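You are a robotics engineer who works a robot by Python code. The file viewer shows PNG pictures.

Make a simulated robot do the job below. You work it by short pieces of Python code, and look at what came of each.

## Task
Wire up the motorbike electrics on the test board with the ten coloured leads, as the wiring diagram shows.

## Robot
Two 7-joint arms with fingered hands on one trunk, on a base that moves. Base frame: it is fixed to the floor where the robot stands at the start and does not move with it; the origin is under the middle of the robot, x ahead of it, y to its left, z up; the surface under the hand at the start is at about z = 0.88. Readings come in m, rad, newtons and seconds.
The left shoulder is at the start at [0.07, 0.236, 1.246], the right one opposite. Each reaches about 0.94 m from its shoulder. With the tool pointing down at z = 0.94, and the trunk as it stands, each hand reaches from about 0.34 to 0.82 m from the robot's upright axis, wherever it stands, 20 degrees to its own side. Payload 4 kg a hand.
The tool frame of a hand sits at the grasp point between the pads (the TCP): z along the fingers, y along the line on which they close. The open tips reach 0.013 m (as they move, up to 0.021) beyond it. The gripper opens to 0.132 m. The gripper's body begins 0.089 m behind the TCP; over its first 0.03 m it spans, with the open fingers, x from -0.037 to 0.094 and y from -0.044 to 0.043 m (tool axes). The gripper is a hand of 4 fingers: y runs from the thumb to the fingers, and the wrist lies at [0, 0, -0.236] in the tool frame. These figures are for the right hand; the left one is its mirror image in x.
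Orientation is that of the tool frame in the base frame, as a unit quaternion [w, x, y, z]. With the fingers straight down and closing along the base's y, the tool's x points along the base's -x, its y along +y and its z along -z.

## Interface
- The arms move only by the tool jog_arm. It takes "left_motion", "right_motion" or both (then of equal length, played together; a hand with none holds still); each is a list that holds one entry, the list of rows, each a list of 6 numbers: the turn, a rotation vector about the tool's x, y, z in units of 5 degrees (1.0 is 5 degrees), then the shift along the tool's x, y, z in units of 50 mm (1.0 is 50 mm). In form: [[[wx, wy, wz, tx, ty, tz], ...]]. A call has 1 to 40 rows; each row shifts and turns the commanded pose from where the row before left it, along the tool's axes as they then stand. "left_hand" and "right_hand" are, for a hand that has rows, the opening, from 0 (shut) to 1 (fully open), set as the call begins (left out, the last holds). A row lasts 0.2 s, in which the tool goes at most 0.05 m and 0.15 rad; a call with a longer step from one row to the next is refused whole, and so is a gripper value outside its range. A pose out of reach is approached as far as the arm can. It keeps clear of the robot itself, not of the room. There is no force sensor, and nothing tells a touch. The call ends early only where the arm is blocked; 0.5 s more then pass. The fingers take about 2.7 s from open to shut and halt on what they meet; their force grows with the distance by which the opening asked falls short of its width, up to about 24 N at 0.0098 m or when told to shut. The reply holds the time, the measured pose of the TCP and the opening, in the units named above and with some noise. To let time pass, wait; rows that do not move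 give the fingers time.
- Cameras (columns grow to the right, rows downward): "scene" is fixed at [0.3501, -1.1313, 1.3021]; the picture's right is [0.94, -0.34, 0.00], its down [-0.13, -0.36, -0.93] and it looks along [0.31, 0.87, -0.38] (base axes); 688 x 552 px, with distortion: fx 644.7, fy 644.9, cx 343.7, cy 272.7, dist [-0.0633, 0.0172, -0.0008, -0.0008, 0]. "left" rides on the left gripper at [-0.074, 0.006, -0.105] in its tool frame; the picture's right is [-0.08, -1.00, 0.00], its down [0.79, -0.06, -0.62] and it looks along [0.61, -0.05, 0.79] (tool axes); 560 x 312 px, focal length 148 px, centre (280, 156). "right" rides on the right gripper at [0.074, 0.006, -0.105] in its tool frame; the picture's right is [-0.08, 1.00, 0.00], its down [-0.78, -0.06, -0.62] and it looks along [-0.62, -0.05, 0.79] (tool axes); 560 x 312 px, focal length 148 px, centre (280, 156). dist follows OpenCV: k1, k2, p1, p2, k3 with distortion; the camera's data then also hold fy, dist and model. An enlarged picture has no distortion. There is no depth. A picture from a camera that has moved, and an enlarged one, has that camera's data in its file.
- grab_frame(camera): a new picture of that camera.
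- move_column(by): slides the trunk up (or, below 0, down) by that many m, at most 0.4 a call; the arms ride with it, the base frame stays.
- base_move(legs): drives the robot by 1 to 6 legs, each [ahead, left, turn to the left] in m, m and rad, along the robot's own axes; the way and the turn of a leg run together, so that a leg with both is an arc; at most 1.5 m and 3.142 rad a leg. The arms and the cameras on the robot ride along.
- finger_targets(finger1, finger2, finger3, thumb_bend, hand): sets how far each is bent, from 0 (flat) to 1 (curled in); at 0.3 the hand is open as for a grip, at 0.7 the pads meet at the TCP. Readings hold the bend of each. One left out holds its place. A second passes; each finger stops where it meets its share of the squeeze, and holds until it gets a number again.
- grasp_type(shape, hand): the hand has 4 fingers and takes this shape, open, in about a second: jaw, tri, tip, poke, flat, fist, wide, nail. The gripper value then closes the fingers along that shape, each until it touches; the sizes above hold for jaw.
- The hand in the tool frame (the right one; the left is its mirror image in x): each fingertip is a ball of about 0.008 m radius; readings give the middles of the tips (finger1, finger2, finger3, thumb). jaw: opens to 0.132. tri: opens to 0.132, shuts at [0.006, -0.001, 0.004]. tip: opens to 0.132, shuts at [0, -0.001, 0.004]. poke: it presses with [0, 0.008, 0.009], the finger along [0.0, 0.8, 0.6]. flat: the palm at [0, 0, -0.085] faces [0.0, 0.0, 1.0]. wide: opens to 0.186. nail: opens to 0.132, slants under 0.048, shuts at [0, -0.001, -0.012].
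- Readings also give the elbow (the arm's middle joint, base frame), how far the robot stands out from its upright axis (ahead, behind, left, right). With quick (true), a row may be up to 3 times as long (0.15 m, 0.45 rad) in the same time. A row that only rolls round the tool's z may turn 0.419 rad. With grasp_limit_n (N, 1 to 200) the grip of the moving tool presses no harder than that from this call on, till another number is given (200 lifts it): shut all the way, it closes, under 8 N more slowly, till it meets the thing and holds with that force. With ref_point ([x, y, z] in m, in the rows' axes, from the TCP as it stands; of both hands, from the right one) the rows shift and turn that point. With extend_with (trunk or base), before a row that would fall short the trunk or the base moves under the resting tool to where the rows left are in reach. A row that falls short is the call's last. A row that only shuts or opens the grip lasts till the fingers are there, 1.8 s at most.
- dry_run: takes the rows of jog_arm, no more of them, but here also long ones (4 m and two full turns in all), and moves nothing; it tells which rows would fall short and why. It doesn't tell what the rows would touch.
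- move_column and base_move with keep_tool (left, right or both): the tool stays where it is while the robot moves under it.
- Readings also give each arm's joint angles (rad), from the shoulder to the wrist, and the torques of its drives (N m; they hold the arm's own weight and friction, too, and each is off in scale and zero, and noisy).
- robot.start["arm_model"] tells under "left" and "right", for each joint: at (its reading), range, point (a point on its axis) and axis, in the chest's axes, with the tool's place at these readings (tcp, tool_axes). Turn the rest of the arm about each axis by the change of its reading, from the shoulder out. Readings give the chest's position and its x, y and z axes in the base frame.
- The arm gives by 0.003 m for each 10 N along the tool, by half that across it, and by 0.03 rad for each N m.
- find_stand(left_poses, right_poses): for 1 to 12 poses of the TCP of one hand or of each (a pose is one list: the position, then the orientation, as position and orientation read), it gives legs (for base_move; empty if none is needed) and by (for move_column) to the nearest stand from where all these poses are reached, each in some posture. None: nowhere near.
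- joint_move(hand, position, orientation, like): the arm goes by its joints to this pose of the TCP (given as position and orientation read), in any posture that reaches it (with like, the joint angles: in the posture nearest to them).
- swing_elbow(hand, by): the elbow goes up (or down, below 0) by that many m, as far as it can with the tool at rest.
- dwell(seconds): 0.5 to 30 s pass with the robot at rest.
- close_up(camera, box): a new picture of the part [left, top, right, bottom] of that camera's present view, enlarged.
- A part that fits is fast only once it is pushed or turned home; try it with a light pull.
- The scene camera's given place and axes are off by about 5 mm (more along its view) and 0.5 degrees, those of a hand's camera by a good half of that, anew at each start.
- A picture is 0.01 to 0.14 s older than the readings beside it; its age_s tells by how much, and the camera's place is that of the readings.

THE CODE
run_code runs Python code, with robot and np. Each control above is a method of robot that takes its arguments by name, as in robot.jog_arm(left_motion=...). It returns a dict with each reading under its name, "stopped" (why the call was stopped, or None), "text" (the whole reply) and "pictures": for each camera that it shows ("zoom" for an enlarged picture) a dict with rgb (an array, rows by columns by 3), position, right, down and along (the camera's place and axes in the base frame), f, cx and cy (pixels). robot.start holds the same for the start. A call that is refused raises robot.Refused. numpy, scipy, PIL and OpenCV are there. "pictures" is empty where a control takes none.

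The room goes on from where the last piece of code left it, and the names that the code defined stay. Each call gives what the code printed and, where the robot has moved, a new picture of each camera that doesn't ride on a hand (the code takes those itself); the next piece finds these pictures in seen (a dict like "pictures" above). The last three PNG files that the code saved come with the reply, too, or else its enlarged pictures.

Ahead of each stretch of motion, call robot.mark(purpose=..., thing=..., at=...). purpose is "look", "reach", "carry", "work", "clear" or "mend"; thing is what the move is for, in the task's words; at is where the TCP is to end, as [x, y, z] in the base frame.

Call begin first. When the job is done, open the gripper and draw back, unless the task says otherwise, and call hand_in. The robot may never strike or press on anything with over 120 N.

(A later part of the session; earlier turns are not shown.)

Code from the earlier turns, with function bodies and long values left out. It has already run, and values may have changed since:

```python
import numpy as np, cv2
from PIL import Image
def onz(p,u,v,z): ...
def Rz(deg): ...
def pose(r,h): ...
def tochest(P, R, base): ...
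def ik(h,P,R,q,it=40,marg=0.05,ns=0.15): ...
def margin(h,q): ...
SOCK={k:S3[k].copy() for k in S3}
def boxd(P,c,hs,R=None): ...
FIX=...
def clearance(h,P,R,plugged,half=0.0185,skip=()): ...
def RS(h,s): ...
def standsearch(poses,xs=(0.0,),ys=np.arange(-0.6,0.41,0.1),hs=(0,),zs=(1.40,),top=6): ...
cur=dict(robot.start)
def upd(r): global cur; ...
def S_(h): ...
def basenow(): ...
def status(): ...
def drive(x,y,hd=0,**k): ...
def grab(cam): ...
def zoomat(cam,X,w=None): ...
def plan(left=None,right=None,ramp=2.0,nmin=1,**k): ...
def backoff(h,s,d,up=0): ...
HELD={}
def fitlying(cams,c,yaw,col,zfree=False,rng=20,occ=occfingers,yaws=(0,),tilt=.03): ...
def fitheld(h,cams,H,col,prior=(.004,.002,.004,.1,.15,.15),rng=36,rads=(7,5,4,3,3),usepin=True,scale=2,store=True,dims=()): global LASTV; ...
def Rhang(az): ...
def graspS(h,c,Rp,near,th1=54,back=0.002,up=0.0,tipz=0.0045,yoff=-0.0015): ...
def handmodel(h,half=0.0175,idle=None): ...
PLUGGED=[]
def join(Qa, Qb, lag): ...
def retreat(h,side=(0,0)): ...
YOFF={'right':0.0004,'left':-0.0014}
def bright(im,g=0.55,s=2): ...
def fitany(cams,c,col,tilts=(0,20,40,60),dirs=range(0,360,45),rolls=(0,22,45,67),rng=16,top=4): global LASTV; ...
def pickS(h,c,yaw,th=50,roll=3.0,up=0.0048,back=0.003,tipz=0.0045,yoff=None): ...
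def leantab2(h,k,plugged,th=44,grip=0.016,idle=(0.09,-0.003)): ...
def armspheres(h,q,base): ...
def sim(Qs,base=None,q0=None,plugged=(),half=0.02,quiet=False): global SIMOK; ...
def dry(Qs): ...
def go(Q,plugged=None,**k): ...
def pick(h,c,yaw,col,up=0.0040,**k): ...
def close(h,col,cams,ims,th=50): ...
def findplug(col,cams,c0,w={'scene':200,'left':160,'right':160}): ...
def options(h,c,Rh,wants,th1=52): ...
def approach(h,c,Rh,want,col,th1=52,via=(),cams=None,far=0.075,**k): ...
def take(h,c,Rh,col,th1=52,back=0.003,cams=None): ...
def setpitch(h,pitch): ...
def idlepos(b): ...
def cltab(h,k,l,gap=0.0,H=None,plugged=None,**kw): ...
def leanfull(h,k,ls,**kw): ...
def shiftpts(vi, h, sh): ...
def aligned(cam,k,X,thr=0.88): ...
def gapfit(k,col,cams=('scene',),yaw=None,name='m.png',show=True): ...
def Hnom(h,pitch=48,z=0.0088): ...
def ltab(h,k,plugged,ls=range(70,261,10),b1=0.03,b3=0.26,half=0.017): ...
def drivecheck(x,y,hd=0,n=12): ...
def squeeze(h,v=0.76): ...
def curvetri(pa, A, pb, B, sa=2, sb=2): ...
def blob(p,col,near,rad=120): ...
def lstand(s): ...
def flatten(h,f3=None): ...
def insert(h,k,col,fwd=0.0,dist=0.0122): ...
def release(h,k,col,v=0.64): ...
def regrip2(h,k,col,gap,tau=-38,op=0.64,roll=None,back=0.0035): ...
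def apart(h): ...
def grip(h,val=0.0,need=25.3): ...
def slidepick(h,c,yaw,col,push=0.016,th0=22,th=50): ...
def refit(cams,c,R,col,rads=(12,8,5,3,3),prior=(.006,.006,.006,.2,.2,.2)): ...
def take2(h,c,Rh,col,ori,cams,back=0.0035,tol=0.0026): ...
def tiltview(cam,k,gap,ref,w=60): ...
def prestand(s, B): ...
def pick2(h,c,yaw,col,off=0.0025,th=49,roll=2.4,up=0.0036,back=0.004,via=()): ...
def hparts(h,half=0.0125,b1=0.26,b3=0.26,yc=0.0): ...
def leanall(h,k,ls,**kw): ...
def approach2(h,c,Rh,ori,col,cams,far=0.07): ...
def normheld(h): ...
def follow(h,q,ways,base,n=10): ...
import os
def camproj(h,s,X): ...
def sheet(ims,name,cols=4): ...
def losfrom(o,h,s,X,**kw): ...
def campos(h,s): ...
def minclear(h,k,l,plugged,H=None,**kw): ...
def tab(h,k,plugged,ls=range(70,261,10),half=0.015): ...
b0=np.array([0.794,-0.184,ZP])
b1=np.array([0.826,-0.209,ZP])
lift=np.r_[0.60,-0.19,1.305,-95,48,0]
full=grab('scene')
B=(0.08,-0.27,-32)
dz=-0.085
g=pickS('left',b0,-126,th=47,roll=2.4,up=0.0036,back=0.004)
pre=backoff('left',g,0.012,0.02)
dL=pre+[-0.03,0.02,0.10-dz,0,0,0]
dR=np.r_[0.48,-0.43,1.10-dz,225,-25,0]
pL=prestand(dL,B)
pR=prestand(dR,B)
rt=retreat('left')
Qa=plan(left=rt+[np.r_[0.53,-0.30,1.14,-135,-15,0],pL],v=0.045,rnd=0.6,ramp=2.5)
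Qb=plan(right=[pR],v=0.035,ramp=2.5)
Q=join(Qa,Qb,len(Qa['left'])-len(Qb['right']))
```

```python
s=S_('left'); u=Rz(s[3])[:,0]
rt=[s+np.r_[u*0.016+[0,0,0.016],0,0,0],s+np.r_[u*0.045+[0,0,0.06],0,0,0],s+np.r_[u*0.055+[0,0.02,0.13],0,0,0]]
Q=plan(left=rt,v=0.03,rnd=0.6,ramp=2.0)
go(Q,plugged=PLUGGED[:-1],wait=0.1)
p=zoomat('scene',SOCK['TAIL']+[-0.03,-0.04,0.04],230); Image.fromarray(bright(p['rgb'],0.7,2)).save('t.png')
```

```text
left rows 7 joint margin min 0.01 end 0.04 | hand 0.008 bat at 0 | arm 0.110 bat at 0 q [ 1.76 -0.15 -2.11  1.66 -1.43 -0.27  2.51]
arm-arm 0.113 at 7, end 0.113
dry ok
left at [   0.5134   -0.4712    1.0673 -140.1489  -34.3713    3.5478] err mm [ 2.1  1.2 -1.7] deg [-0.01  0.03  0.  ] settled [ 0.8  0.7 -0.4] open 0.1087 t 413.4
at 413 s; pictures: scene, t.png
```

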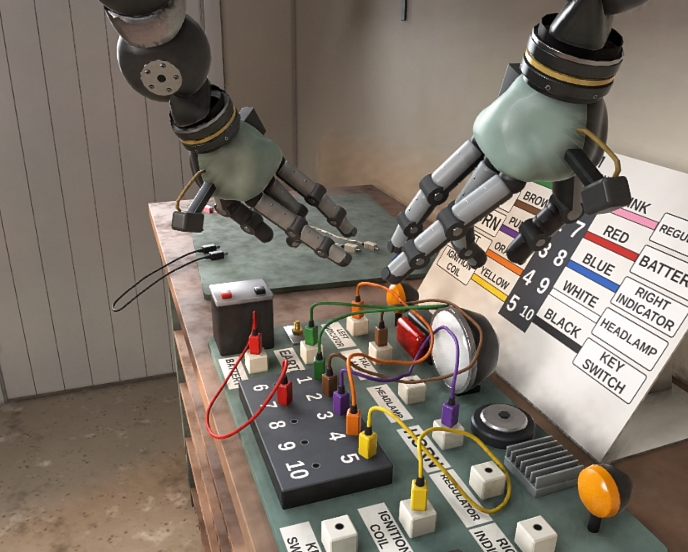

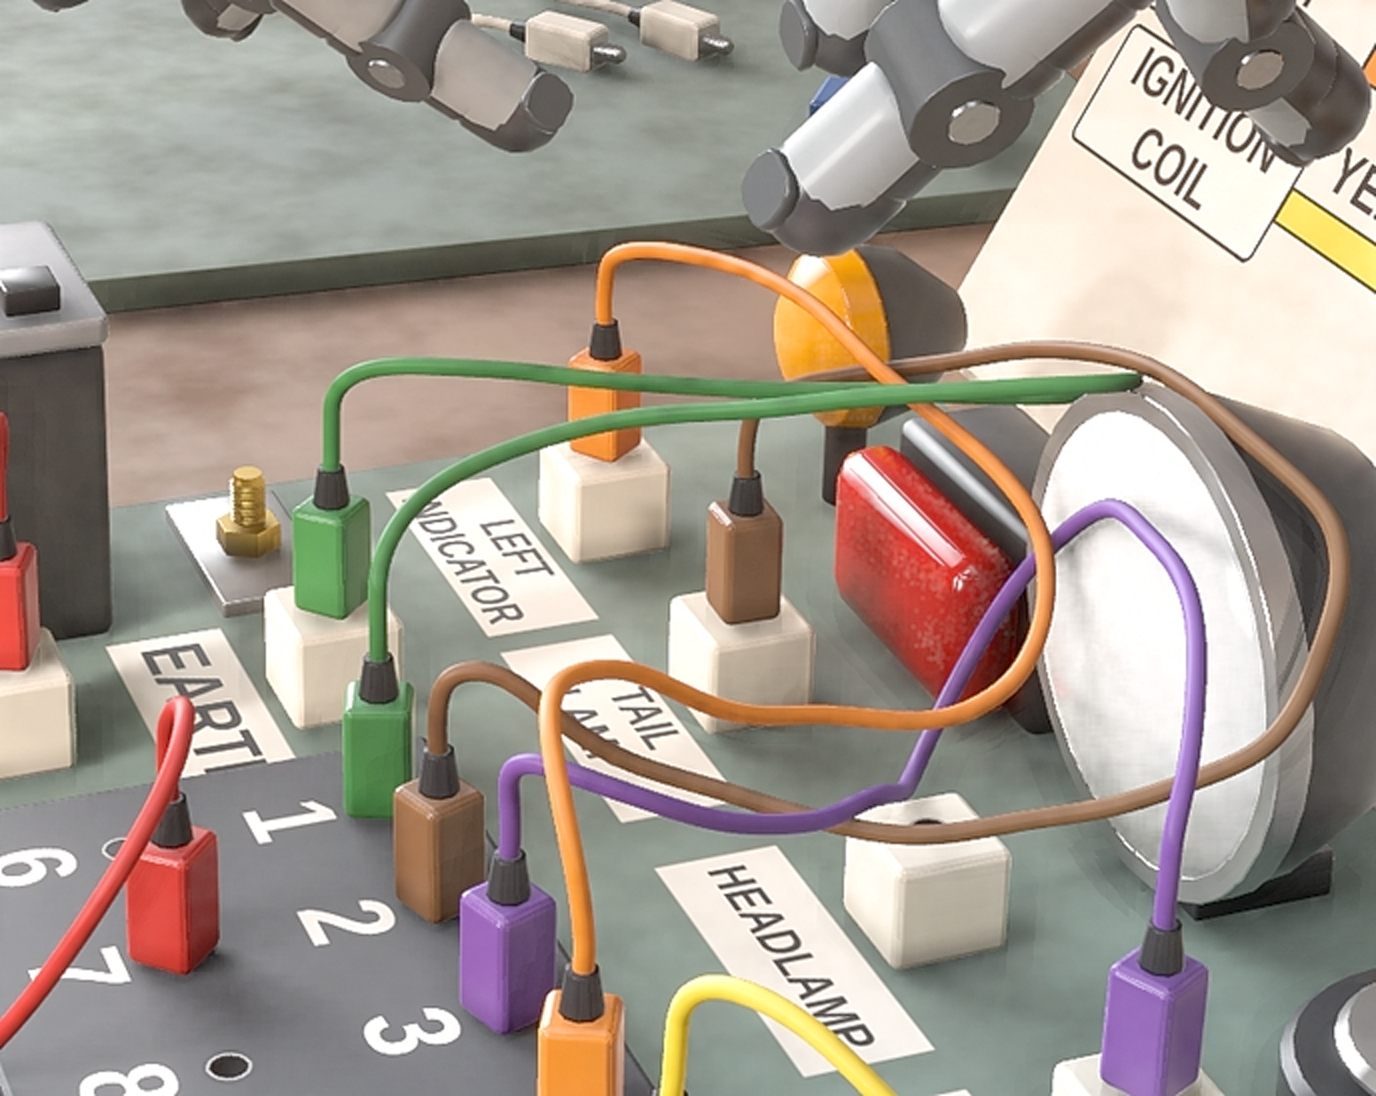

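```python
robot.mark(purpose='reach',thing='blue lead, first plug',at=[float(x) for x in g[:3]])
Qa=plan(left=[np.r_[0.52,-0.30,1.13,-130,-12,2],pL],v=0.045,rnd=1.2,ramp=2.5); Qb=plan(right=[pR],v=0.035,ramp=2.5)
Q=join(Qa,Qb,len(Qa['left'])-len(Qb['right']))
if go(Q,wait=0.1,left_hand=0.18,right_hand=0.2):
    drivecheck(*B); status()
```

```text
left rows 15 joint margin min 0.12 end 0.13 | hand 0.087 bat at 1 | arm 0.189 shelf at 13 q [ 1.71  0.9  -2.44  0.78 -1.17  1.4   1.37]
right rows 15 joint margin min 0.39 end 0.41 | hand 0.110 shelf at 0 | arm 0.107 shelf at 1 q [ 1.76  0.38 -1.67  2.07 -1.06 -0.02  0.38]
arm-arm 0.115 at 0, end 0.311
dry ok
left at [  0.5068  -0.0271   1.1176 -96.188   46.764    3.0128] err mm [-3.3 -1.5  0.4] deg [ 0.62 -0.18 -0.5 ] settled [ 1.9 -1.   1.3] open 0.0249 t 417.6
right at [  0.4042  -0.4194   1.1857 257.2946 -25.1147   0.1597] err mm [-3.2 -2.1  0.7] deg [ 0.53 -0.11  0.16] settled [-1.8 -1.7  0.6] open 0.0266 t 417.6
[('left', (-0.023, 'shelf', np.float64(1.0))), ('right', (0.198, 'bat', np.float64(0.08)))]
t 417.6 base [-0.0246, -0.493, -0.006] chest [-0.0184, -0.4863, 1.4335]
left [  0.5068  -0.0271   1.1176 -96.188   46.764    3.0128] open 0.0249 q [ 1.77  0.97 -2.4   0.9  -1.16  1.31  1.43]
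right [  0.4042  -0.4194   1.1857 257.2946 -25.1147   0.1597] open 0.0266 q [ 1.89  0.38 -1.79  2.11 -0.93  0.02  0.42]
at 418 s; pictures: scene
```

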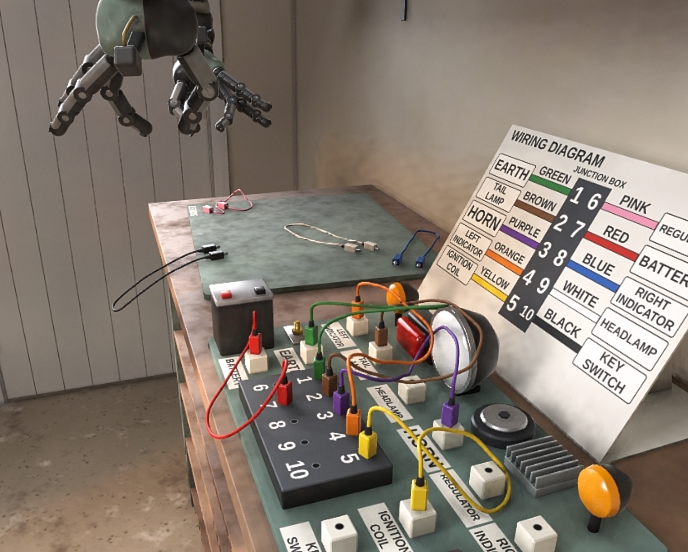

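```python
def drivecheck(x,y,hd=0,n=12,dz=0.0):
    b0=np.array(basenow()); out=[]
    for h in('left','right'):
        s=S_(h); q=np.array(cur[h+'_joint angles']); HM=handmodel(h,0.02); W0=np.vstack([np.c_[HM[:,:3]@RS(h,s).T+s[:3],HM[:,3]],armspheres(h,q,tuple(b0))]); best=(9,)
        for t in np.linspace(0,1,n+1):
            b=b0[:3]+t*(np.array([x,y,np.radians(hd)])-b0[:3]); W=(W0[:,:3]-[b0[0],b0[1],0])@Rz(np.degrees(b[2]-b0[2])).T+[b[0],b[1],dz]
            best=min(best,min((round(float((boxd(W,*FIX[k])-W0[:,3]).min()),3),k,round(float(t),2)) for k in FIX))
        out.append((h,best))
    print(out)
for d in(-0.085,-0.11): drivecheck(*B,dz=d)
cb0,yb0,i0=fitlying(('scene',),b0,-126,'blue'); cb1,yb1,i1=fitlying(('scene',),b1,-126,'blue'); sheet(i0+i1,'t.png',2)
for z in(1.35,1.325):
    q,m1,m2=follow('left',np.array(cur['left_joint angles']),[dL+[0,0,z-1.4335,0,0,0],pre,g],(B[0],B[1],np.radians(B[2]),z)); A=armspheres('left',q,(B[0],B[1],np.radians(B[2]),z))
    print(z,round(m1,2),round(m2,2),q.round(2),min((round(float((boxd(A[:,:3],*FIX[k])-A[:,3]).min()),3),k) for k in FIX))
```

```text
[('left', (0.047, 'shelf', 1.0)), ('right', (0.114, 'bat', 0.08))]
[('left', (0.065, 'wall', 1.0)), ('right', (0.089, 'bat', 0.08))]
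blue [ 0.7946 -0.1796  0.8973] [-127.2    0.3    0.4] offs [] e 0.41
blue [ 0.8272 -0.2031  0.8973] [-127.6    0.3    0.5] offs [] e 0.40
1.35 0.12 0.24 [ 1.25  0.73 -2.32  0.4  -0.39  1.52  1.96] (0.04, 'wall')
1.325 0.12 0.21 [ 1.35  0.76 -2.36  0.49 -0.56  1.5   1.82] (0.04, 'wall')
at 418 s; pictures: t.png
```

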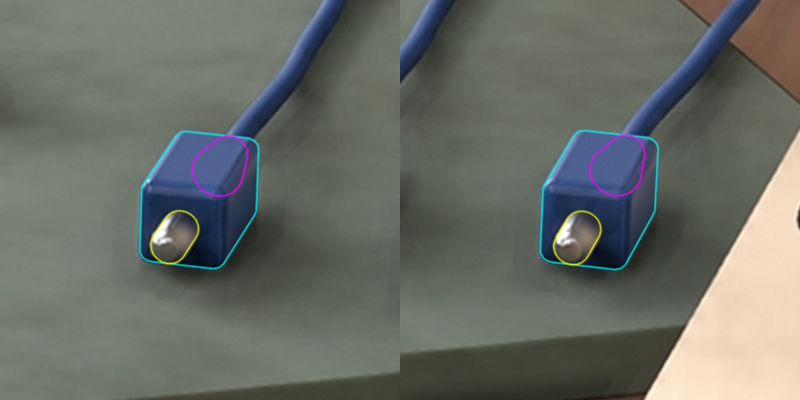

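```python
r=upd(robot.move_column(by=-0.10)); print(r.get('stopped')); status(); drivecheck(*B)
r=drive(*B); print(r.get('stopped')); status()
cb0,yb0,i0=fitlying(('left','scene'),cb0,yb0,'blue'); sheet(i0,'t.png',2)
Image.fromarray(bright(grab('left')['rgb'],0.8,2)).save('m.png')
```

```text
None
t 419.3 base [-0.0246, -0.493, -0.006] chest [-0.0182, -0.4874, 1.3318]
left [  0.5054  -0.0258   1.017  -96.2873  46.9203   3.0845] open 0.0249 q [ 1.78  0.97 -2.41  0.9  -1.16  1.31  1.43]
right [  0.4053  -0.4181   1.0874 257.2447 -25.0908   0.24  ] open 0.0266 q [ 1.9   0.38 -1.8   2.11 -0.92  0.03  0.42]
[('left', (0.061, 'shelf', 1.0)), ('right', (0.1, 'bat', 0.08))]
None
t 421.9 base [0.0859, -0.2615, -0.561] chest [0.0869, -0.2651, 1.3305]
left [   0.7757   -0.1505    1.0167 -128.1083   47.1206    3.224 ] open 0.0249 q [ 1.77  0.96 -2.41  0.89 -1.15  1.32  1.43]
right [  0.4833  -0.4297   1.0858 225.3506 -25.0708   0.2142] open 0.0266 q [ 1.9   0.38 -1.8   2.11 -0.92  0.03  0.42]
blue [ 0.7955 -0.1791  0.8972] [-127.4    0.4    0.5] offs [[-0.6, 0.2, -0.2]] e 0.50
at 422 s; pictures: scene, t.png, m.png
```

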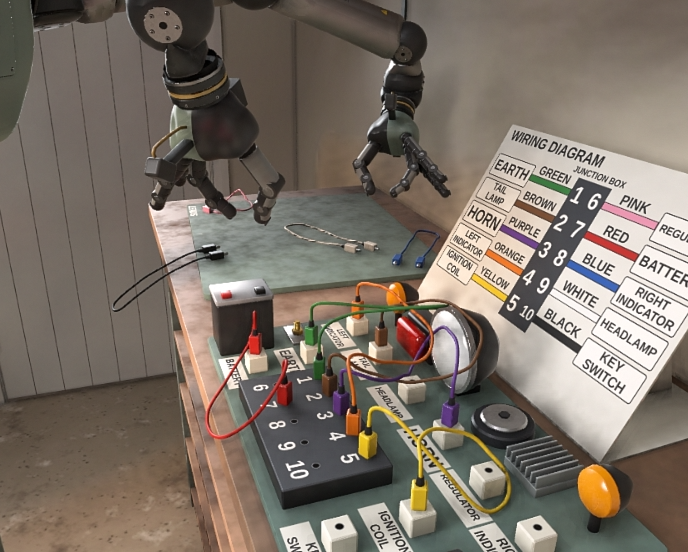

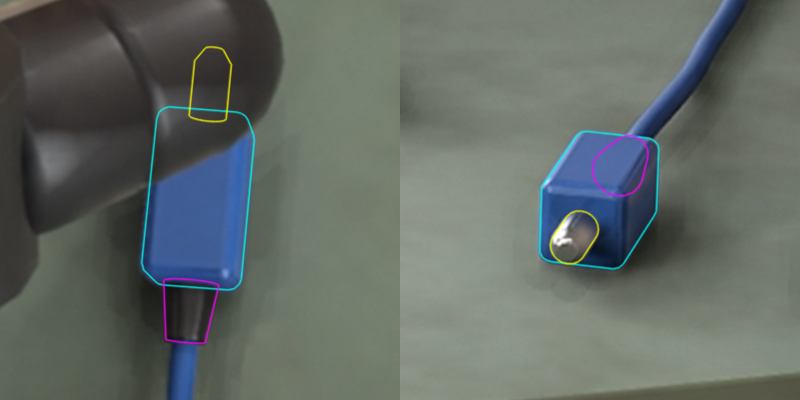

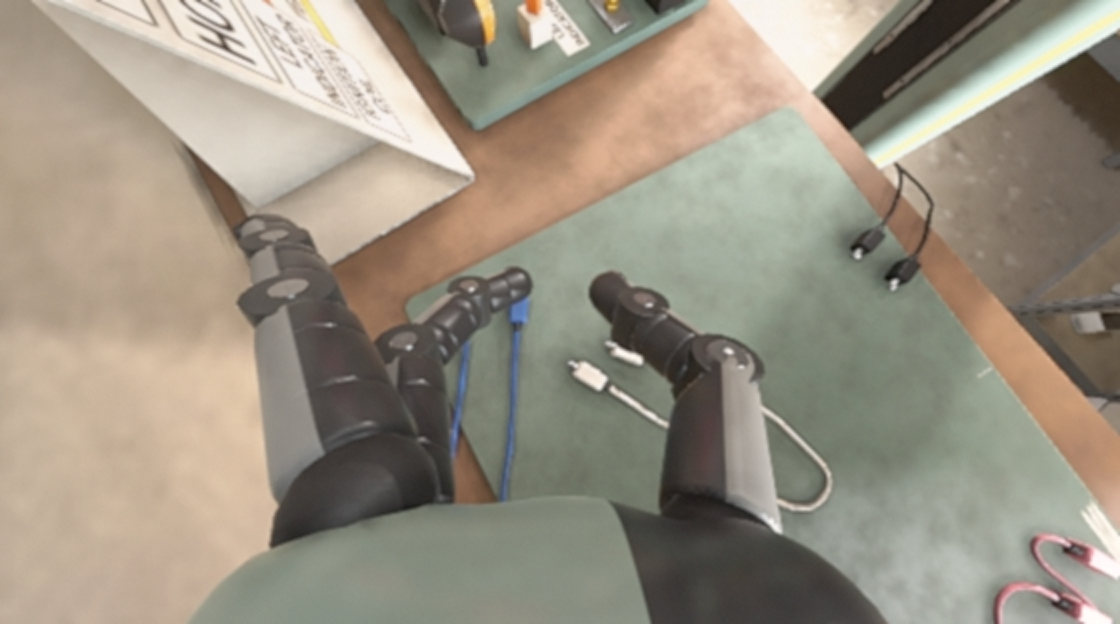

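```python
g=pickS('left',cb0,yb0,th=47,roll=2.4,up=0.0036,back=0.004); pre=backoff('left',g,0.012,0.02)
if go(plan(left=[pre],v=0.025,ramp=2.0),wait=0.4):
    cb0,yb0,i0=fitlying(('left','scene'),cb0,yb0,'blue')
    res=pick2('left',cb0,yb0,'blue',off=0.0015,th=47)
```

```text
left rows 6 joint margin min 0.14 end 0.15 | hand 0.024 wall at 6 | arm 0.030 wall at 6 q [ 1.41  0.76 -2.41  0.49 -0.69  1.54  1.7 ]
arm-arm 0.267 at 6, end 0.267
dry ok
left at [   0.807    -0.1664    0.9347 -130.0822   46.8648    3.4102] err mm [1.7 0.  2.6] deg [-0.12 -0.08 -0.11] settled [0.6 0.6 1.1] open 0.0249 t 424.1
blue [ 0.7962 -0.1791  0.8972] [-127.     0.2   -1.1] offs [[-1.0, 0.4, -0.2]] e 0.77
left rows 5 joint margin min 0.14 end 0.21 | hand 0.001 mat at 5 | arm 0.028 wall at 0 q [ 1.34  0.75 -2.36  0.48 -0.6   1.5   1.77]
arm-arm 0.263 at 5, end 0.263
dry ok
left at [   0.798    -0.1715    0.9033 -129.6285   47.0662    3.2773] err mm [-1.8  1.1 -0.7] deg [-0.06  0.12 -0.24] settled [ 0.4  0.4 -1. ] open 0.0249 t 425.3
tips above mat mm [39.5  9.6  7.3  9.1]
blue [ 0.7958 -0.1776  0.8973] [-127.     0.1    0.4] offs [] e 0.37
pinch from the plug centre (along, across, up) [-2.8 -2.3  3. ] yaw off -0.0
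at 426 s; pictures: scene, t.png
```

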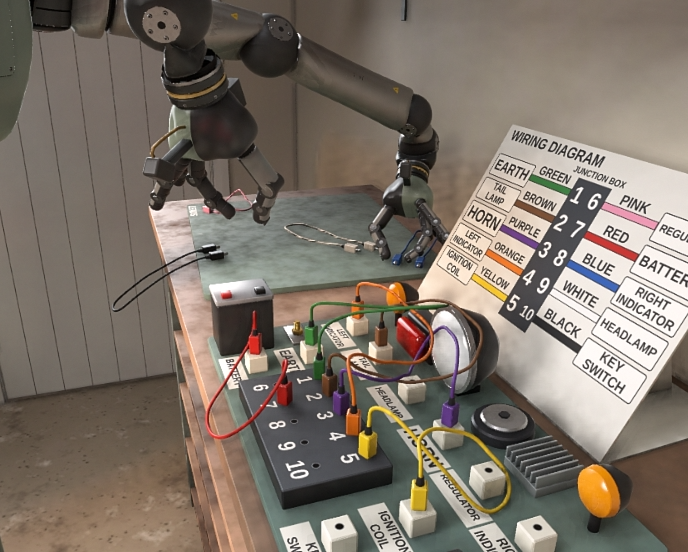

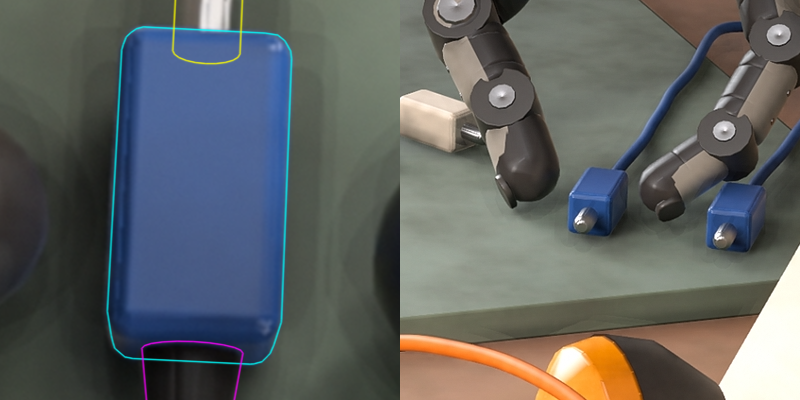

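```python
h='left'; cb0,yb0,e=res; squeeze(h)
P,R=pose(cur,h); ims=fitheld(h,('left','scene'),(R.T@(cb0-P),R.T@Rz(yb0)),'blue',rng=24); normheld(h); sheet(ims,'t.png',2)
```

```text
left [0.03, 0.68, 0.01, 0.67] tips [[-0.0002, 0.0134, 0.0026], [-0.0001, -0.0129, 0.0026]] apart 26.3 t 426.6
blue left c [ 0.7955 -0.1769  0.8966] axis [-0.6039 -0.7966 -0.0279] | in tool mm [3.6 0.1 8.8] pitch 48.7 side -0.1 offs [[-0.6, 0.3, -0.0]] e 0.51 []
at 427 s; pictures: scene, t.png
```

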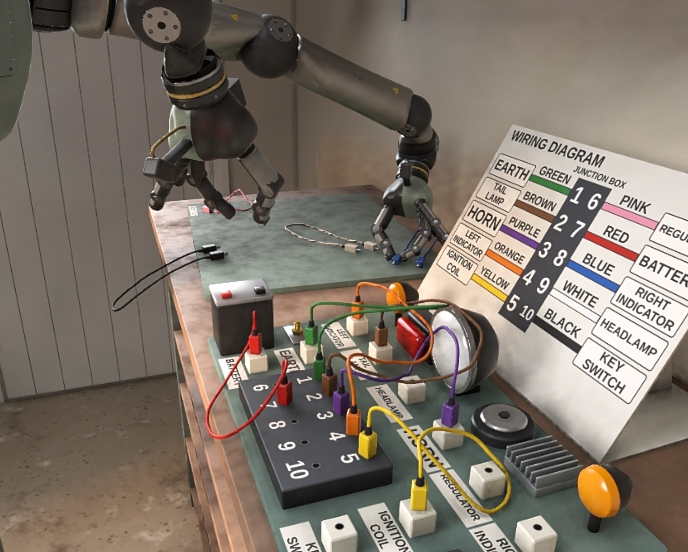

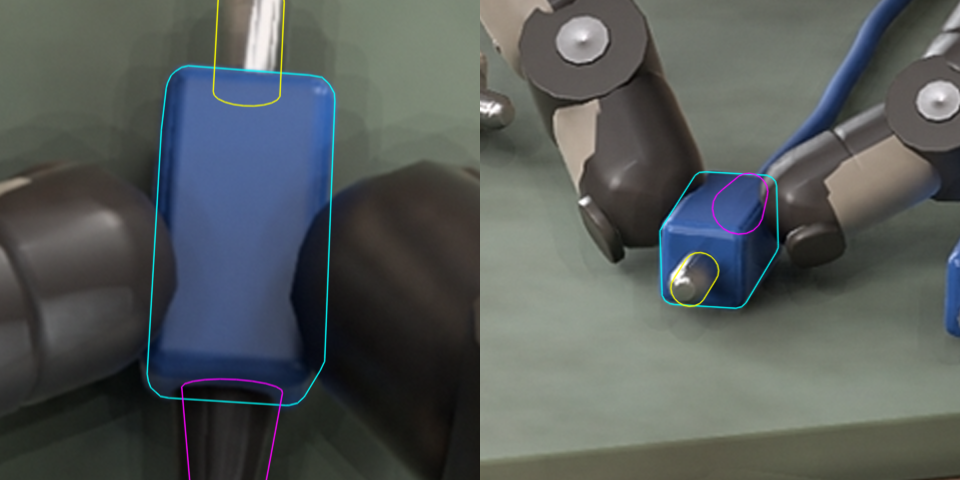

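```python
s=S_('left'); robot.mark(purpose='carry',thing='blue lead',at=[0.60,-0.195,1.30])
Q0=plan(left=[s+[-0.004,-0.003,0.03,0,0,0]],v=0.015,ramp=1.0)
go(Q0,wait=0.0)
Q1=plan(left=[np.r_[0.73,-0.19,1.06,-124,47,2],np.r_[0.655,-0.195,1.20,-116,48,0]],v=0.04,rnd=1.0,ramp=1.5)['left']
Q2=plan(left=[np.r_[0.605,-0.195,1.295,-110,48,0]],v=0.012,ramp=1.5,start=Q1[-1])['left']
Q={'left':np.vstack([Q1,Q2[1:]])}
if go(Q,wait=1.0,left_hand=0.0):
    ims=fitheld('left',('left',),HELD['left'],'blue',rng=24); normheld('left')
    p=zoomat('scene',np.array([0.64,-0.15,0.92]),150); ims.append(p['rgb']); sheet(ims,'t.png',2); print(cur['left_bend'])
```

```text
left rows 4 joint margin min 0.19 end 0.19 | hand 0.002 mat at 0 | arm 0.038 wall at 0 q [ 1.46  0.8  -2.37  0.62 -0.78  1.44  1.65]
arm-arm 0.257 at 0, end 0.276
dry ok
left at [   0.7936   -0.1766    0.932  -129.5804   47.0699    3.366 ] err mm [ 0.  -0.2 -3.2] deg [-0.05 -0.02  0.08] settled [-0.6  0.  -0.5] open 0.1007 t 428.5
left rows 20 joint margin min -0.01 end -0.01 | hand 0.013 shelf at 11 | arm -0.016 shelf at 7 q [ 2.96  1.52 -2.38  1.93 -1.46  0.9   2.48]
  ARM NEAR [ 0.042  0.049  0.069  0.072  0.054  0.031 -0.    -0.016 -0.001  0.004  0.006  0.011  0.016  0.019  0.024  0.03   0.037  0.043  0.048  0.054  0.056]
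arm-arm 0.253 at 17, end 0.254
dry: left hand would fall short: row 17, 18, 19 (row 17: joint 1, 5 at its end (1 is at the shoulder); short by 0.01 m and 0.017 rad; another posture of the arm reaches the last pose; with extend_with the robot looks for a place from which the rows are in reach)
left fingertips at the last pose, as now bent (base frame): [[0.695, -0.236, 1.318], [0.615, -0.201, 1.292], [0.708, -0.206, 1.286], [0.591, -0.192, 1.292]]
NOT RUN
at 428 s; pictures: scene
```

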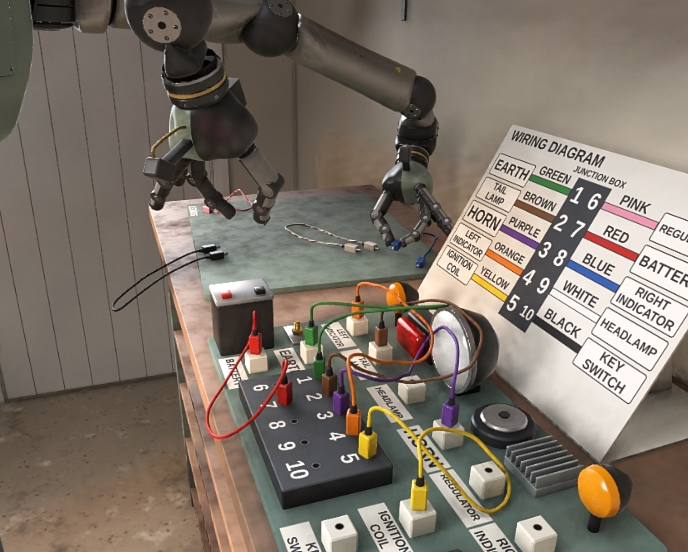

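```python
def trypath(h,segs,q=None):
    q=np.array(cur[h+'_joint angles']) if q is None else q; out=[]; ms=[]; ac=[]
    for ways,base in segs:
        for a,b in zip(ways[:-1],ways[1:]):
            for t in np.linspace(0,1,7)[1:]:
                s=a+(b-a)*t; q,e=ik(h,*tochest(s[:3],RS(h,s),base),q,it=14,marg=0.01,ns=0.1); ms.append(margin(h,q) if e<2e-3 else -e); A=armspheres(h,q,base)
                ac.append(min((round(float((boxd(A[:,:3],*FIX[k])-A[:,3]).min()),3),k) for k in('shelf','wall','diag','scenecam')))
    return 'margin %.2f end %.2f'%(min(ms),ms[-1]),min(ac),q.round(2)
s=S_('left'); bn=basenow(); bh=(bn[0],bn[1],bn[2],bn[3]+0.10); up=np.r_[0,0,0.10,0,0,0]
for ps,ta in((-95,48),(-80,48),(-65,48),(-95,30),(-110,30),(-120,15),(-140,0)):
  for xe,ye in((0.605,-0.195),(0.66,-0.2)):
    w1=np.r_[0.71,-0.19,1.01,(s[3]+ps)/2,47,2]; w2=np.r_[xe+0.02,ye,1.10,ps,ta,0]; w3=np.r_[xe,ye,1.295,ps,ta,0]
    print(ps,ta,xe,trypath('left',[([s,w1,w2,w3],bn)]),trypath('left',[([s,w1,w2],bn),([w2+up,w3],bh)]))
```

```text
-95 48 0.605 ('margin 0.17 end 0.17', (0.063, 'wall'), array([ 1.53,  1.72, -0.9 ,  2.12, -1.28,  0.79,  2.83])) ('margin 0.26 end 0.26', (0.063, 'wall'), array([ 1.45,  1.84, -1.2 ,  2.22, -0.99,  0.66,  2.74]))
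-95 48 0.66 ('margin 0.05 end 0.05', (0.046, 'shelf'), array([ 1.59,  1.56, -0.98,  1.9 , -1.42,  0.72,  2.67])) ('margin 0.31 end 0.36', (0.039, 'shelf'), array([ 1.44,  1.7 , -1.19,  2.01, -1.08,  0.65,  2.64]))
-80 48 0.605 ('margin -0.02 end -0.02', (0.066, 'wall'), array([ 2.55,  1.77, -1.74,  2.21, -1.46,  0.6 ,  2.99])) ('margin 0.01 end 0.01', (0.066, 'wall'), array([ 1.9 ,  1.92, -1.51,  2.37, -1.08,  0.44,  2.99]))
-80 48 0.66 ('margin 0.01 end 0.01', (0.066, 'wall'), array([ 2.6 ,  1.67, -1.89,  2.08, -1.39,  0.53,  2.99])) ('margin 0.05 end 0.05', (0.066, 'wall'), array([ 1.39,  1.82, -1.17,  2.19, -0.9 ,  0.46,  2.95]))
-65 48 0.605 ('margin -0.08 end -0.08', (0.069, 'wall'), array([ 2.51,  1.89, -1.69,  2.24, -1.46,  0.49,  2.99])) ('margin -0.04 end -0.04', (0.069, 'wall'), array([ 2.68,  2.16, -2.  ,  2.43, -1.46,  0.23,  2.99]))
-65 48 0.66 ('margin -0.06 end -0.06', (0.069, 'wall'), array([ 2.96,  1.78, -2.19,  2.08, -1.46,  0.38,  2.99])) ('margin -0.03 end -0.03', (0.069, 'wall'), array([ 2.89,  2.04, -2.24,  2.26, -1.46,  0.15,  2.99]))
-95 30 0.605 ('margin -0.00 end 0.12', (0.063, 'wall'), array([ 0.27,  1.93,  0.27,  2.1 , -1.27,  0.81,  2.88])) ('margin 0.01 end 0.01', (0.063, 'wall'), array([ 1.23,  1.59, -0.73,  2.21, -1.46,  0.52,  2.82]))
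-95 30 0.66 ('margin 0.01 end 0.01', (0.045, 'shelf'), array([ 2.9 ,  1.27, -2.38,  1.88, -1.46,  0.73,  2.7 ])) ('margin 0.01 end 0.01', (0.038, 'shelf'), array([ 2.17,  1.48, -1.75,  1.99, -1.46,  0.49,  2.69]))
-110 30 0.605 ('margin -0.01 end -0.01', (0.057, 'shelf'), array([ 2.96,  1.24, -2.44,  1.96, -1.46,  0.86,  2.53])) ('margin 0.01 end 0.01', (0.057, 'shelf'), array([ 2.75,  1.48, -2.34,  2.09, -1.46,  0.63,  2.51]))
-110 30 0.66 ('margin 0.01 end 0.01', (0.015, 'shelf'), array([ 2.85,  1.15, -2.45,  1.75, -1.46,  0.88,  2.36])) ('margin 0.01 end 0.01', (0.008, 'shelf'), array([ 2.4 ,  1.37, -2.07,  1.87, -1.46,  0.63,  2.37]))
-120 15 0.605 ('margin -0.01 end -0.01', (0.039, 'shelf'), array([ 2.96,  0.97, -2.53,  1.95, -1.46,  0.89,  2.35])) ('margin 0.01 end 0.01', (0.039, 'shelf'), array([ 2.71,  1.21, -2.37,  2.1 , -1.46,  0.62,  2.44]))
-120 15 0.66 ('margin 0.01 end 0.01', (0.011, 'shelf'), array([ 2.84,  0.89, -2.56,  1.74, -1.46,  0.89,  2.19])) ('margin 0.01 end 0.01', (0.011, 'shelf'), array([ 2.57,  1.13, -2.32,  1.88, -1.46,  0.62,  2.28]))
-140 0 0.605 ('margin 0.01 end 0.01', (0.023, 'shelf'), array([ 2.96,  0.78, -2.54,  2.01, -1.46,  0.83,  2.08])) ('margin 0.01 end 0.01', (0.023, 'shelf'), array([ 2.69,  1.  , -2.37,  2.17, -1.46,  0.55,  2.23]))
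-140 0 0.66 ('margin -0.00 end -0.00', (0.007, 'shelf'), array([ 2.84,  0.73, -2.56,  1.82, -1.46,  0.79,  1.94])) ('margin 0.01 end 0.01', (0.007, 'shelf'), array([ 2.6 ,  0.94, -2.39,  1.96, -1.46,  0.53,  2.07]))
at 428 s; pictures: none, as the robot has not moved
```

```python
w1=np.r_[0.71,-0.19,1.01,-113,47,2]; w2=np.r_[0.635,-0.20,1.10,-97,48,0]; w3=np.r_[0.615,-0.20,1.295,-96,48,0]
if go(plan(left=[w1,w2],v=0.035,rnd=1.0,ramp=2.0),wait=0.0,left_hand=0.0):
    drivecheck(basenow()[0],basenow()[1],np.degrees(basenow()[2]),n=1,dz=0.10); status(); print(cur['left_bend'],apart('left'))
    ims=fitheld('left',('left',),HELD['left'],'blue',rng=24); normheld('left'); sheet(ims,'t.png',1)
```

```text
left rows 9 joint margin min 0.21 end 0.43 | hand 0.029 mat at 0 | arm 0.042 wall at 0 q [ 1.36  1.75 -1.44  2.08 -0.83  0.56  2.54]
arm-arm 0.218 at 9, end 0.218
dry ok
left at [  0.6337  -0.2002   1.0992 -97.2924  48.0557   0.1865] err mm [-1.3 -0.2 -0.8] deg [-0.29  0.06  0.19] settled [-1.  -1.3 -0.1] open 0.0132 t 430.8
[('left', (0.077, 'shelf', 0.0)), ('right', (0.198, 'bat', 0.0))]
t 430.8 base [0.0858, -0.2615, -0.561] chest [0.0864, -0.2646, 1.331]
left [  0.6337  -0.2002   1.0992 -97.2924  48.0557   0.1865] open 0.0132 q [ 1.36  1.76 -1.44  2.09 -0.83  0.56  2.53]
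right [  0.4832  -0.4302   1.0852 225.3597 -25.09     0.1696] open 0.0266 q [ 1.9   0.38 -1.8   2.11 -0.92  0.03  0.42]
[0.26, 0.68, 0.23, 0.68] 23.724670703721053
blue left c [ 0.6344 -0.2065  1.0917] axis [-0.1352 -0.9901 -0.0366] | in tool mm [1.4 1.4 9.6] pitch 50.2 side -0.6 offs [] e 0.39 []
at 431 s; pictures: scene, t.png
```

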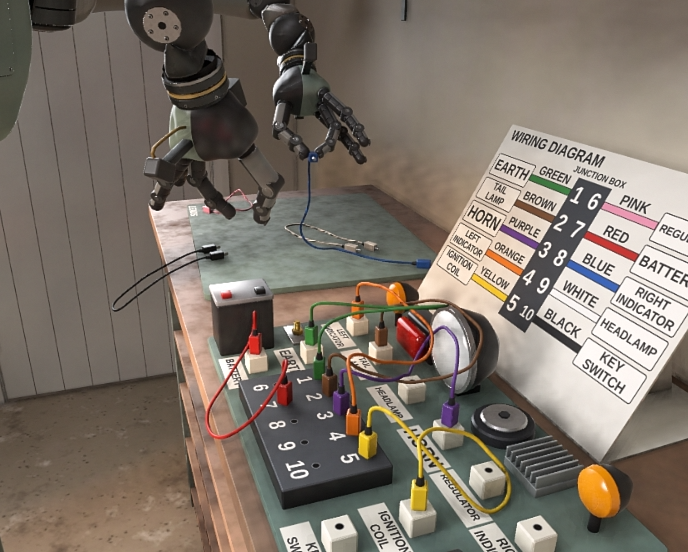

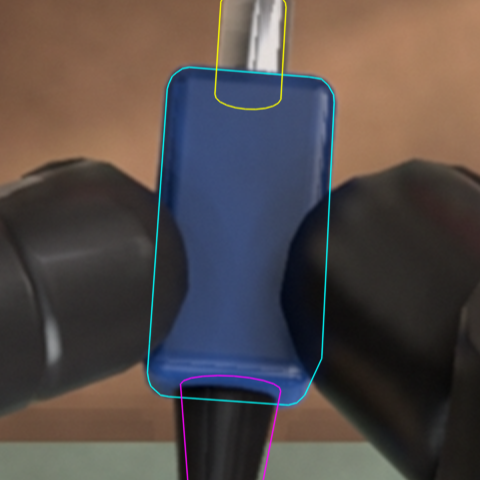

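```python
r=upd(robot.move_column(by=0.10)); print(r.get('stopped')); status()
if go(plan(left=[w3],v=0.011,ramp=2.0),wait=1.0):
    p=zoomat('scene',np.array([0.64,-0.15,0.92]),150); q=grab('right'); sheet([bright(p['rgb'],0.8,1),bright(q['rgb'],0.8,2)],'t.png',2)
```

```text
None
t 433.3 base [0.0858, -0.2615, -0.561] chest [0.0862, -0.2632, 1.4308]
left [  0.6341  -0.2005   1.2001 -97.2493  48.2497   0.3147] open 0.0132 q [ 1.42  1.76 -1.48  2.09 -0.85  0.56  2.53]
right [  0.4823  -0.4304   1.1861 225.2259 -24.9773   0.1415] open 0.0266 q [ 1.9   0.38 -1.8   2.11 -0.92  0.03  0.42]
left rows 11 joint margin min 0.29 end 0.29 | hand 0.082 shelf at 3 | arm 0.079 shelf at 3 q [ 1.49  1.79 -1.23  2.17 -1.03  0.66  2.71]
arm-arm 0.215 at 4, end 0.223
dry ok
left at [  0.6155  -0.1999   1.294  -96.0683  47.54     0.1421] err mm [ 0.5  0.1 -1. ] deg [-0.07 -0.46  0.14] settled [-0.3  0.  -0.4] open 0.0132 t 436.2
at 437 s; pictures: scene, t.png
```

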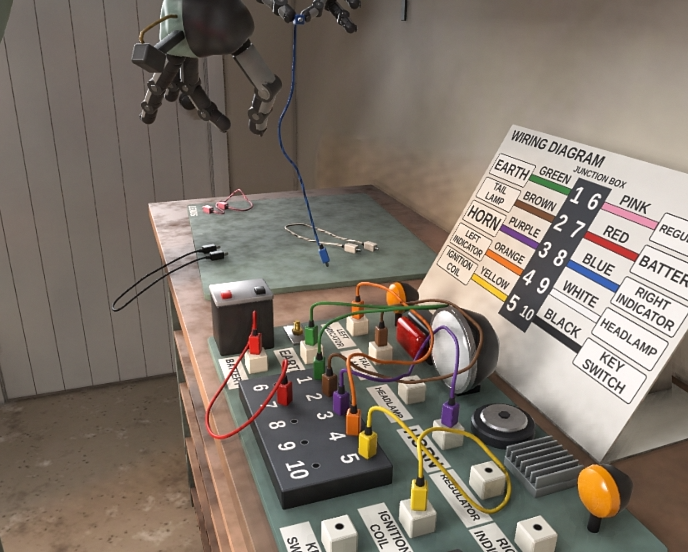

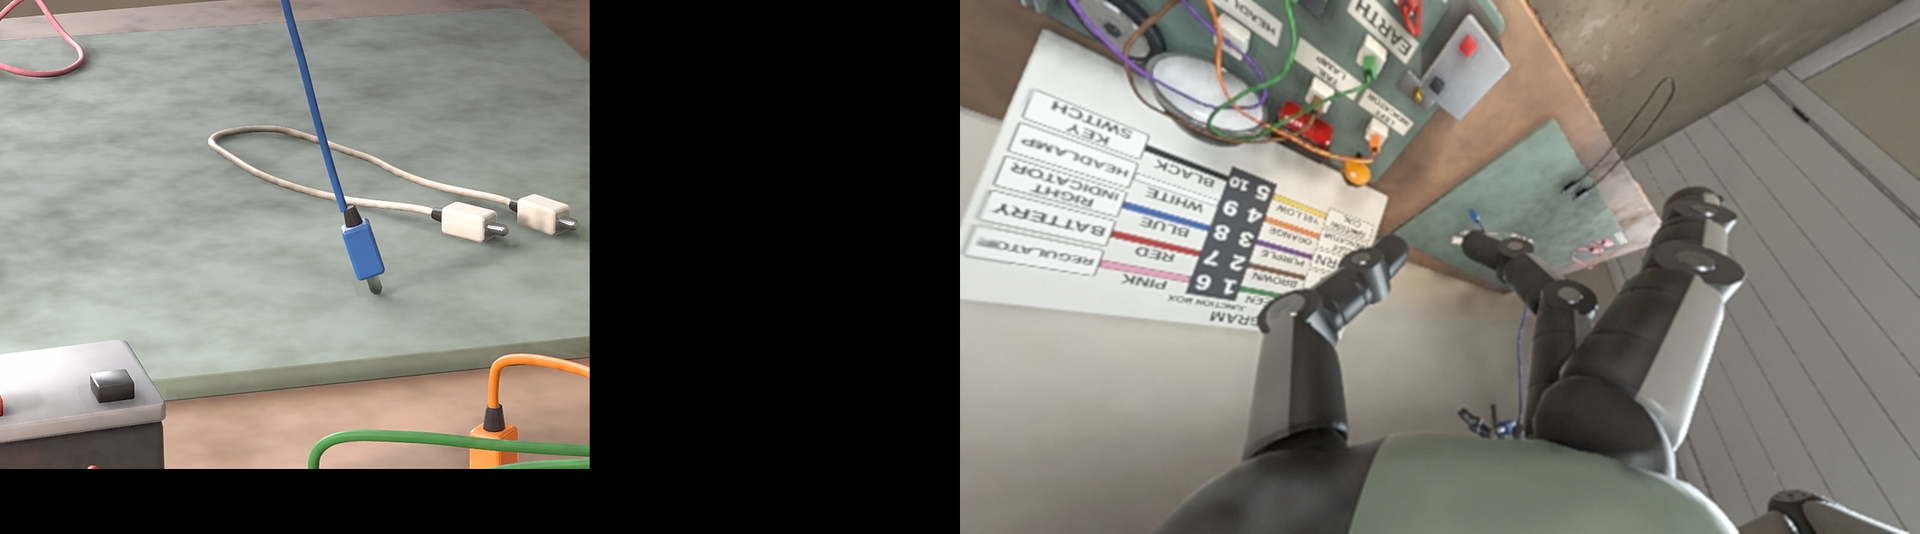

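```python
c=onz(grab('scene'),324,256,0.912); print(c)
c=findplug('blue',('scene','right','left'),c,w={'scene':114,'left':93,'right':93})
res=fitany(('scene','right','left'),c,'blue',tilts=(10,25))
```

```text
[ 0.6675 -0.1597  0.912 ]
found [ 0.6278 -0.1937  0.9388] [0.0192 0.0091 0.0192]
[([0.39, 0.26, -0.89], 0.3), ([0.4, 0.31, -0.86], 0.27), ([0.4, 0.3, -0.86], 0.27), ([0.41, 0.4, -0.82], 0.39)]
blue c [ 0.6295 -0.1909  0.9492] axis [ 0.4025  0.3106 -0.8611] tilt 31 to az 38 face az -26 tip z over mat 39.6 offs [[-0.0, 0.0, 0.0], [0.0, 0.0, 0.0]] e 0.27
at 438 s; pictures: 2422_zoom.png, 2424_zoom.png, 2426_zoom.png
```

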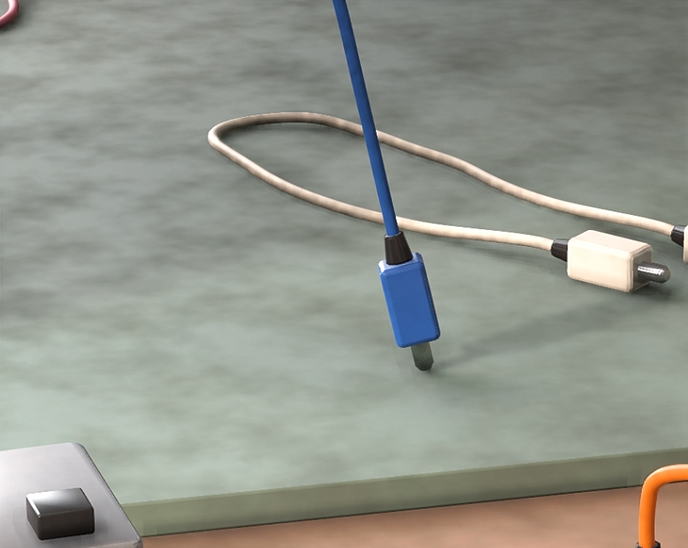

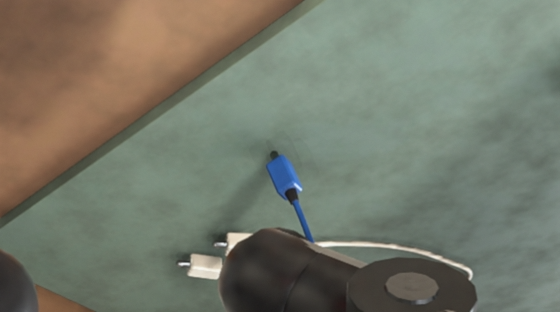

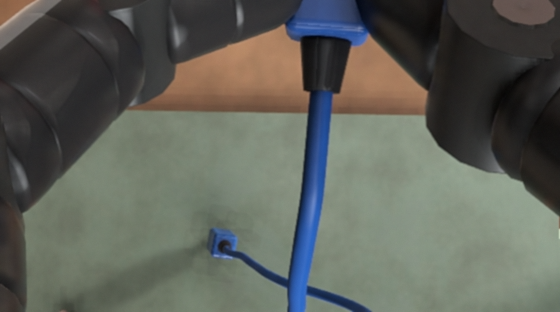

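```python
c=findplug('blue',('scene','right'),np.array([0.6675,-0.16,0.912]),w={'scene':114,'right':93})
c,Rh,ims=fitany(('scene','right','left'),c,'blue',tilts=(10,25)); sheet(ims,'t.png',3)
options('right',c,Rh,range(170,351,45),th1=53)
```

```text
found [ 0.658  -0.154   0.9117] [0.0006 0.0006]
[([0.19, -0.15, -0.97], 0.44), ([0.19, -0.15, -0.97], 0.44), ([0.24, 0.09, -0.97], 0.48), ([0.25, 0.18, -0.95], 0.5)]
blue c [ 0.6601 -0.1482  0.9112] axis [ 0.1857 -0.1475 -0.9715] tilt 14 to az -38 face az -12 tip z over mat -0.7 offs [[-0.0, -0.1, -0.1], [0.1, 0.0, 0.0]] e 0.44
170 [  0.656  -0.147   0.917 173.284 -49.066   8.985] (np.float64(-0.0016383732364620013), 'mat') -1
215 [  0.659  -0.15    0.918 265.082 -30.194  14.327] (np.float64(-0.00404799525184453), 'mat') -1
260 [  0.659  -0.15    0.918 265.082 -30.194  14.327] (np.float64(-0.00404799525184453), 'mat') -1
305 [  0.662  -0.147   0.918 343.792 -24.446  -6.454] (np.float64(0.012480668763299107), 'mat') -1
350 [  0.662  -0.147   0.918 343.792 -24.446  -6.454] (np.float64(0.012480668763299107), 'mat') -1
at 438 s; pictures: t.png
```

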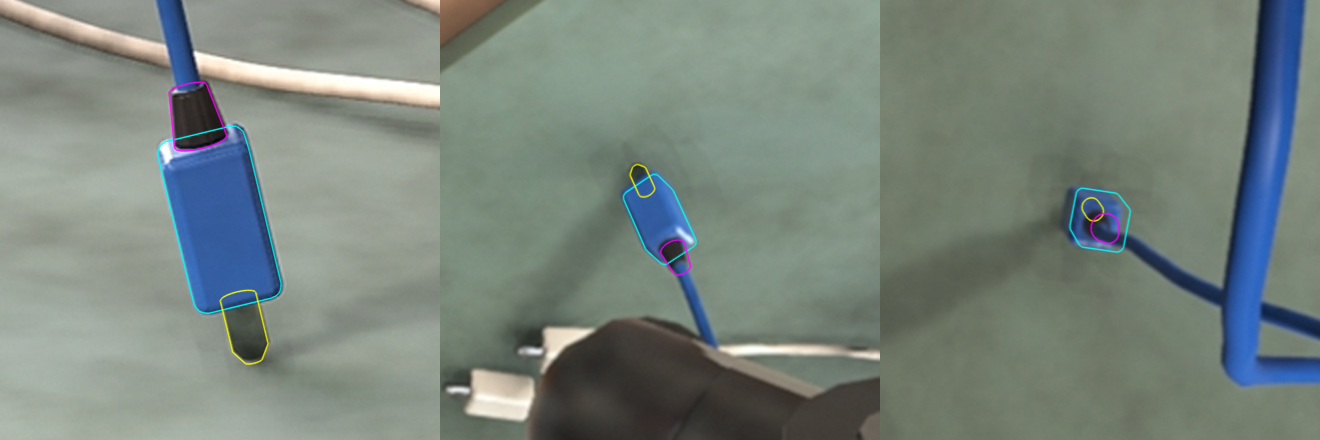

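```python
sR=S_('right'); cc=np.array([0.664,-0.151,0.9125])
for az in(168,258):
    gg=graspS('right',cc,Rhang(az),az,th1=53,yoff=YOFF['right'],back=0.003); u=Rz(az)[:,0]; p2=gg+np.r_[u*0.07+[0,0,0.06],0,0,0]
    print(az,gg.round(3),clearance('right',gg[:3],RS('right',gg),PLUGGED),trypath('right',[([sR,p2,gg],basenow())]))
    Q=plan(right=[p2,gg],v=0.04,rnd=1.0); sim(Q,plugged=PLUGGED); dry(Q)
```

```text
168 [  0.661  -0.151   0.919 168.    -37.      0.   ] (np.float64(0.016), 'mat') ('margin -0.07 end -0.07', (0.273, 'diag'), array([ 0.55, -0.39, -1.52,  1.03,  0.16, -1.13, -0.49]))
right rows 14 joint margin min -0.07 end -0.07 | hand 0.016 mat at 14 | arm 0.122 bat at 14 q [ 0.68 -0.39 -1.62  1.03 -0.16 -1.13 -0.08]
arm-arm 0.076 at 9, end 0.143
dry: right hand would fall short: row 9, 10, 11, 12, 13, 14 (row 9: the arm would meet the robot's body; short by 0.036 m and 0.087 rad; no clear posture reaches the last pose from here; it does with the base 0.0 m ahead and 0.2 to the left; with extend_with the robot looks for a place from which the rows are in reach)
right fingertips at the last pose, as now bent (base frame): [[0.658, -0.046, 0.915], [0.669, -0.131, 0.916], [0.694, -0.053, 0.943], [0.659, -0.174, 0.916]]
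258 [  0.664  -0.154   0.919 258.    -37.      0.   ] (np.float64(0.016), 'mat') ('margin -0.06 end -0.06', (0.187, 'diag'), array([ 1.04, -0.39, -1.71,  0.74, -0.71,  0.1 , -0.86]))
right rows 13 joint margin min -0.06 end -0.06 | hand 0.016 mat at 13 | arm 0.099 bat at 13 q [ 1.04 -0.39 -1.71  0.74 -0.71  0.1  -0.86]
arm-arm 0.125 at 10, end 0.135
dry: right hand would fall short: row 10, 11, 12, 13 (row 10: joint 2 at its end (1 is at the shoulder); short by 0.014 m and 0.017 rad; no clear posture reaches the last pose from here; it does with the base 0.071 m ahead and 0.071 to the left; with extend_with the robot looks for a place from which the rows are in reach)
right fingertips at the last pose, as now bent (base frame): [[0.559, -0.158, 0.915], [0.645, -0.146, 0.916], [0.567, -0.122, 0.943], [0.688, -0.156, 0.916]]
at 438 s; pictures: scene
```

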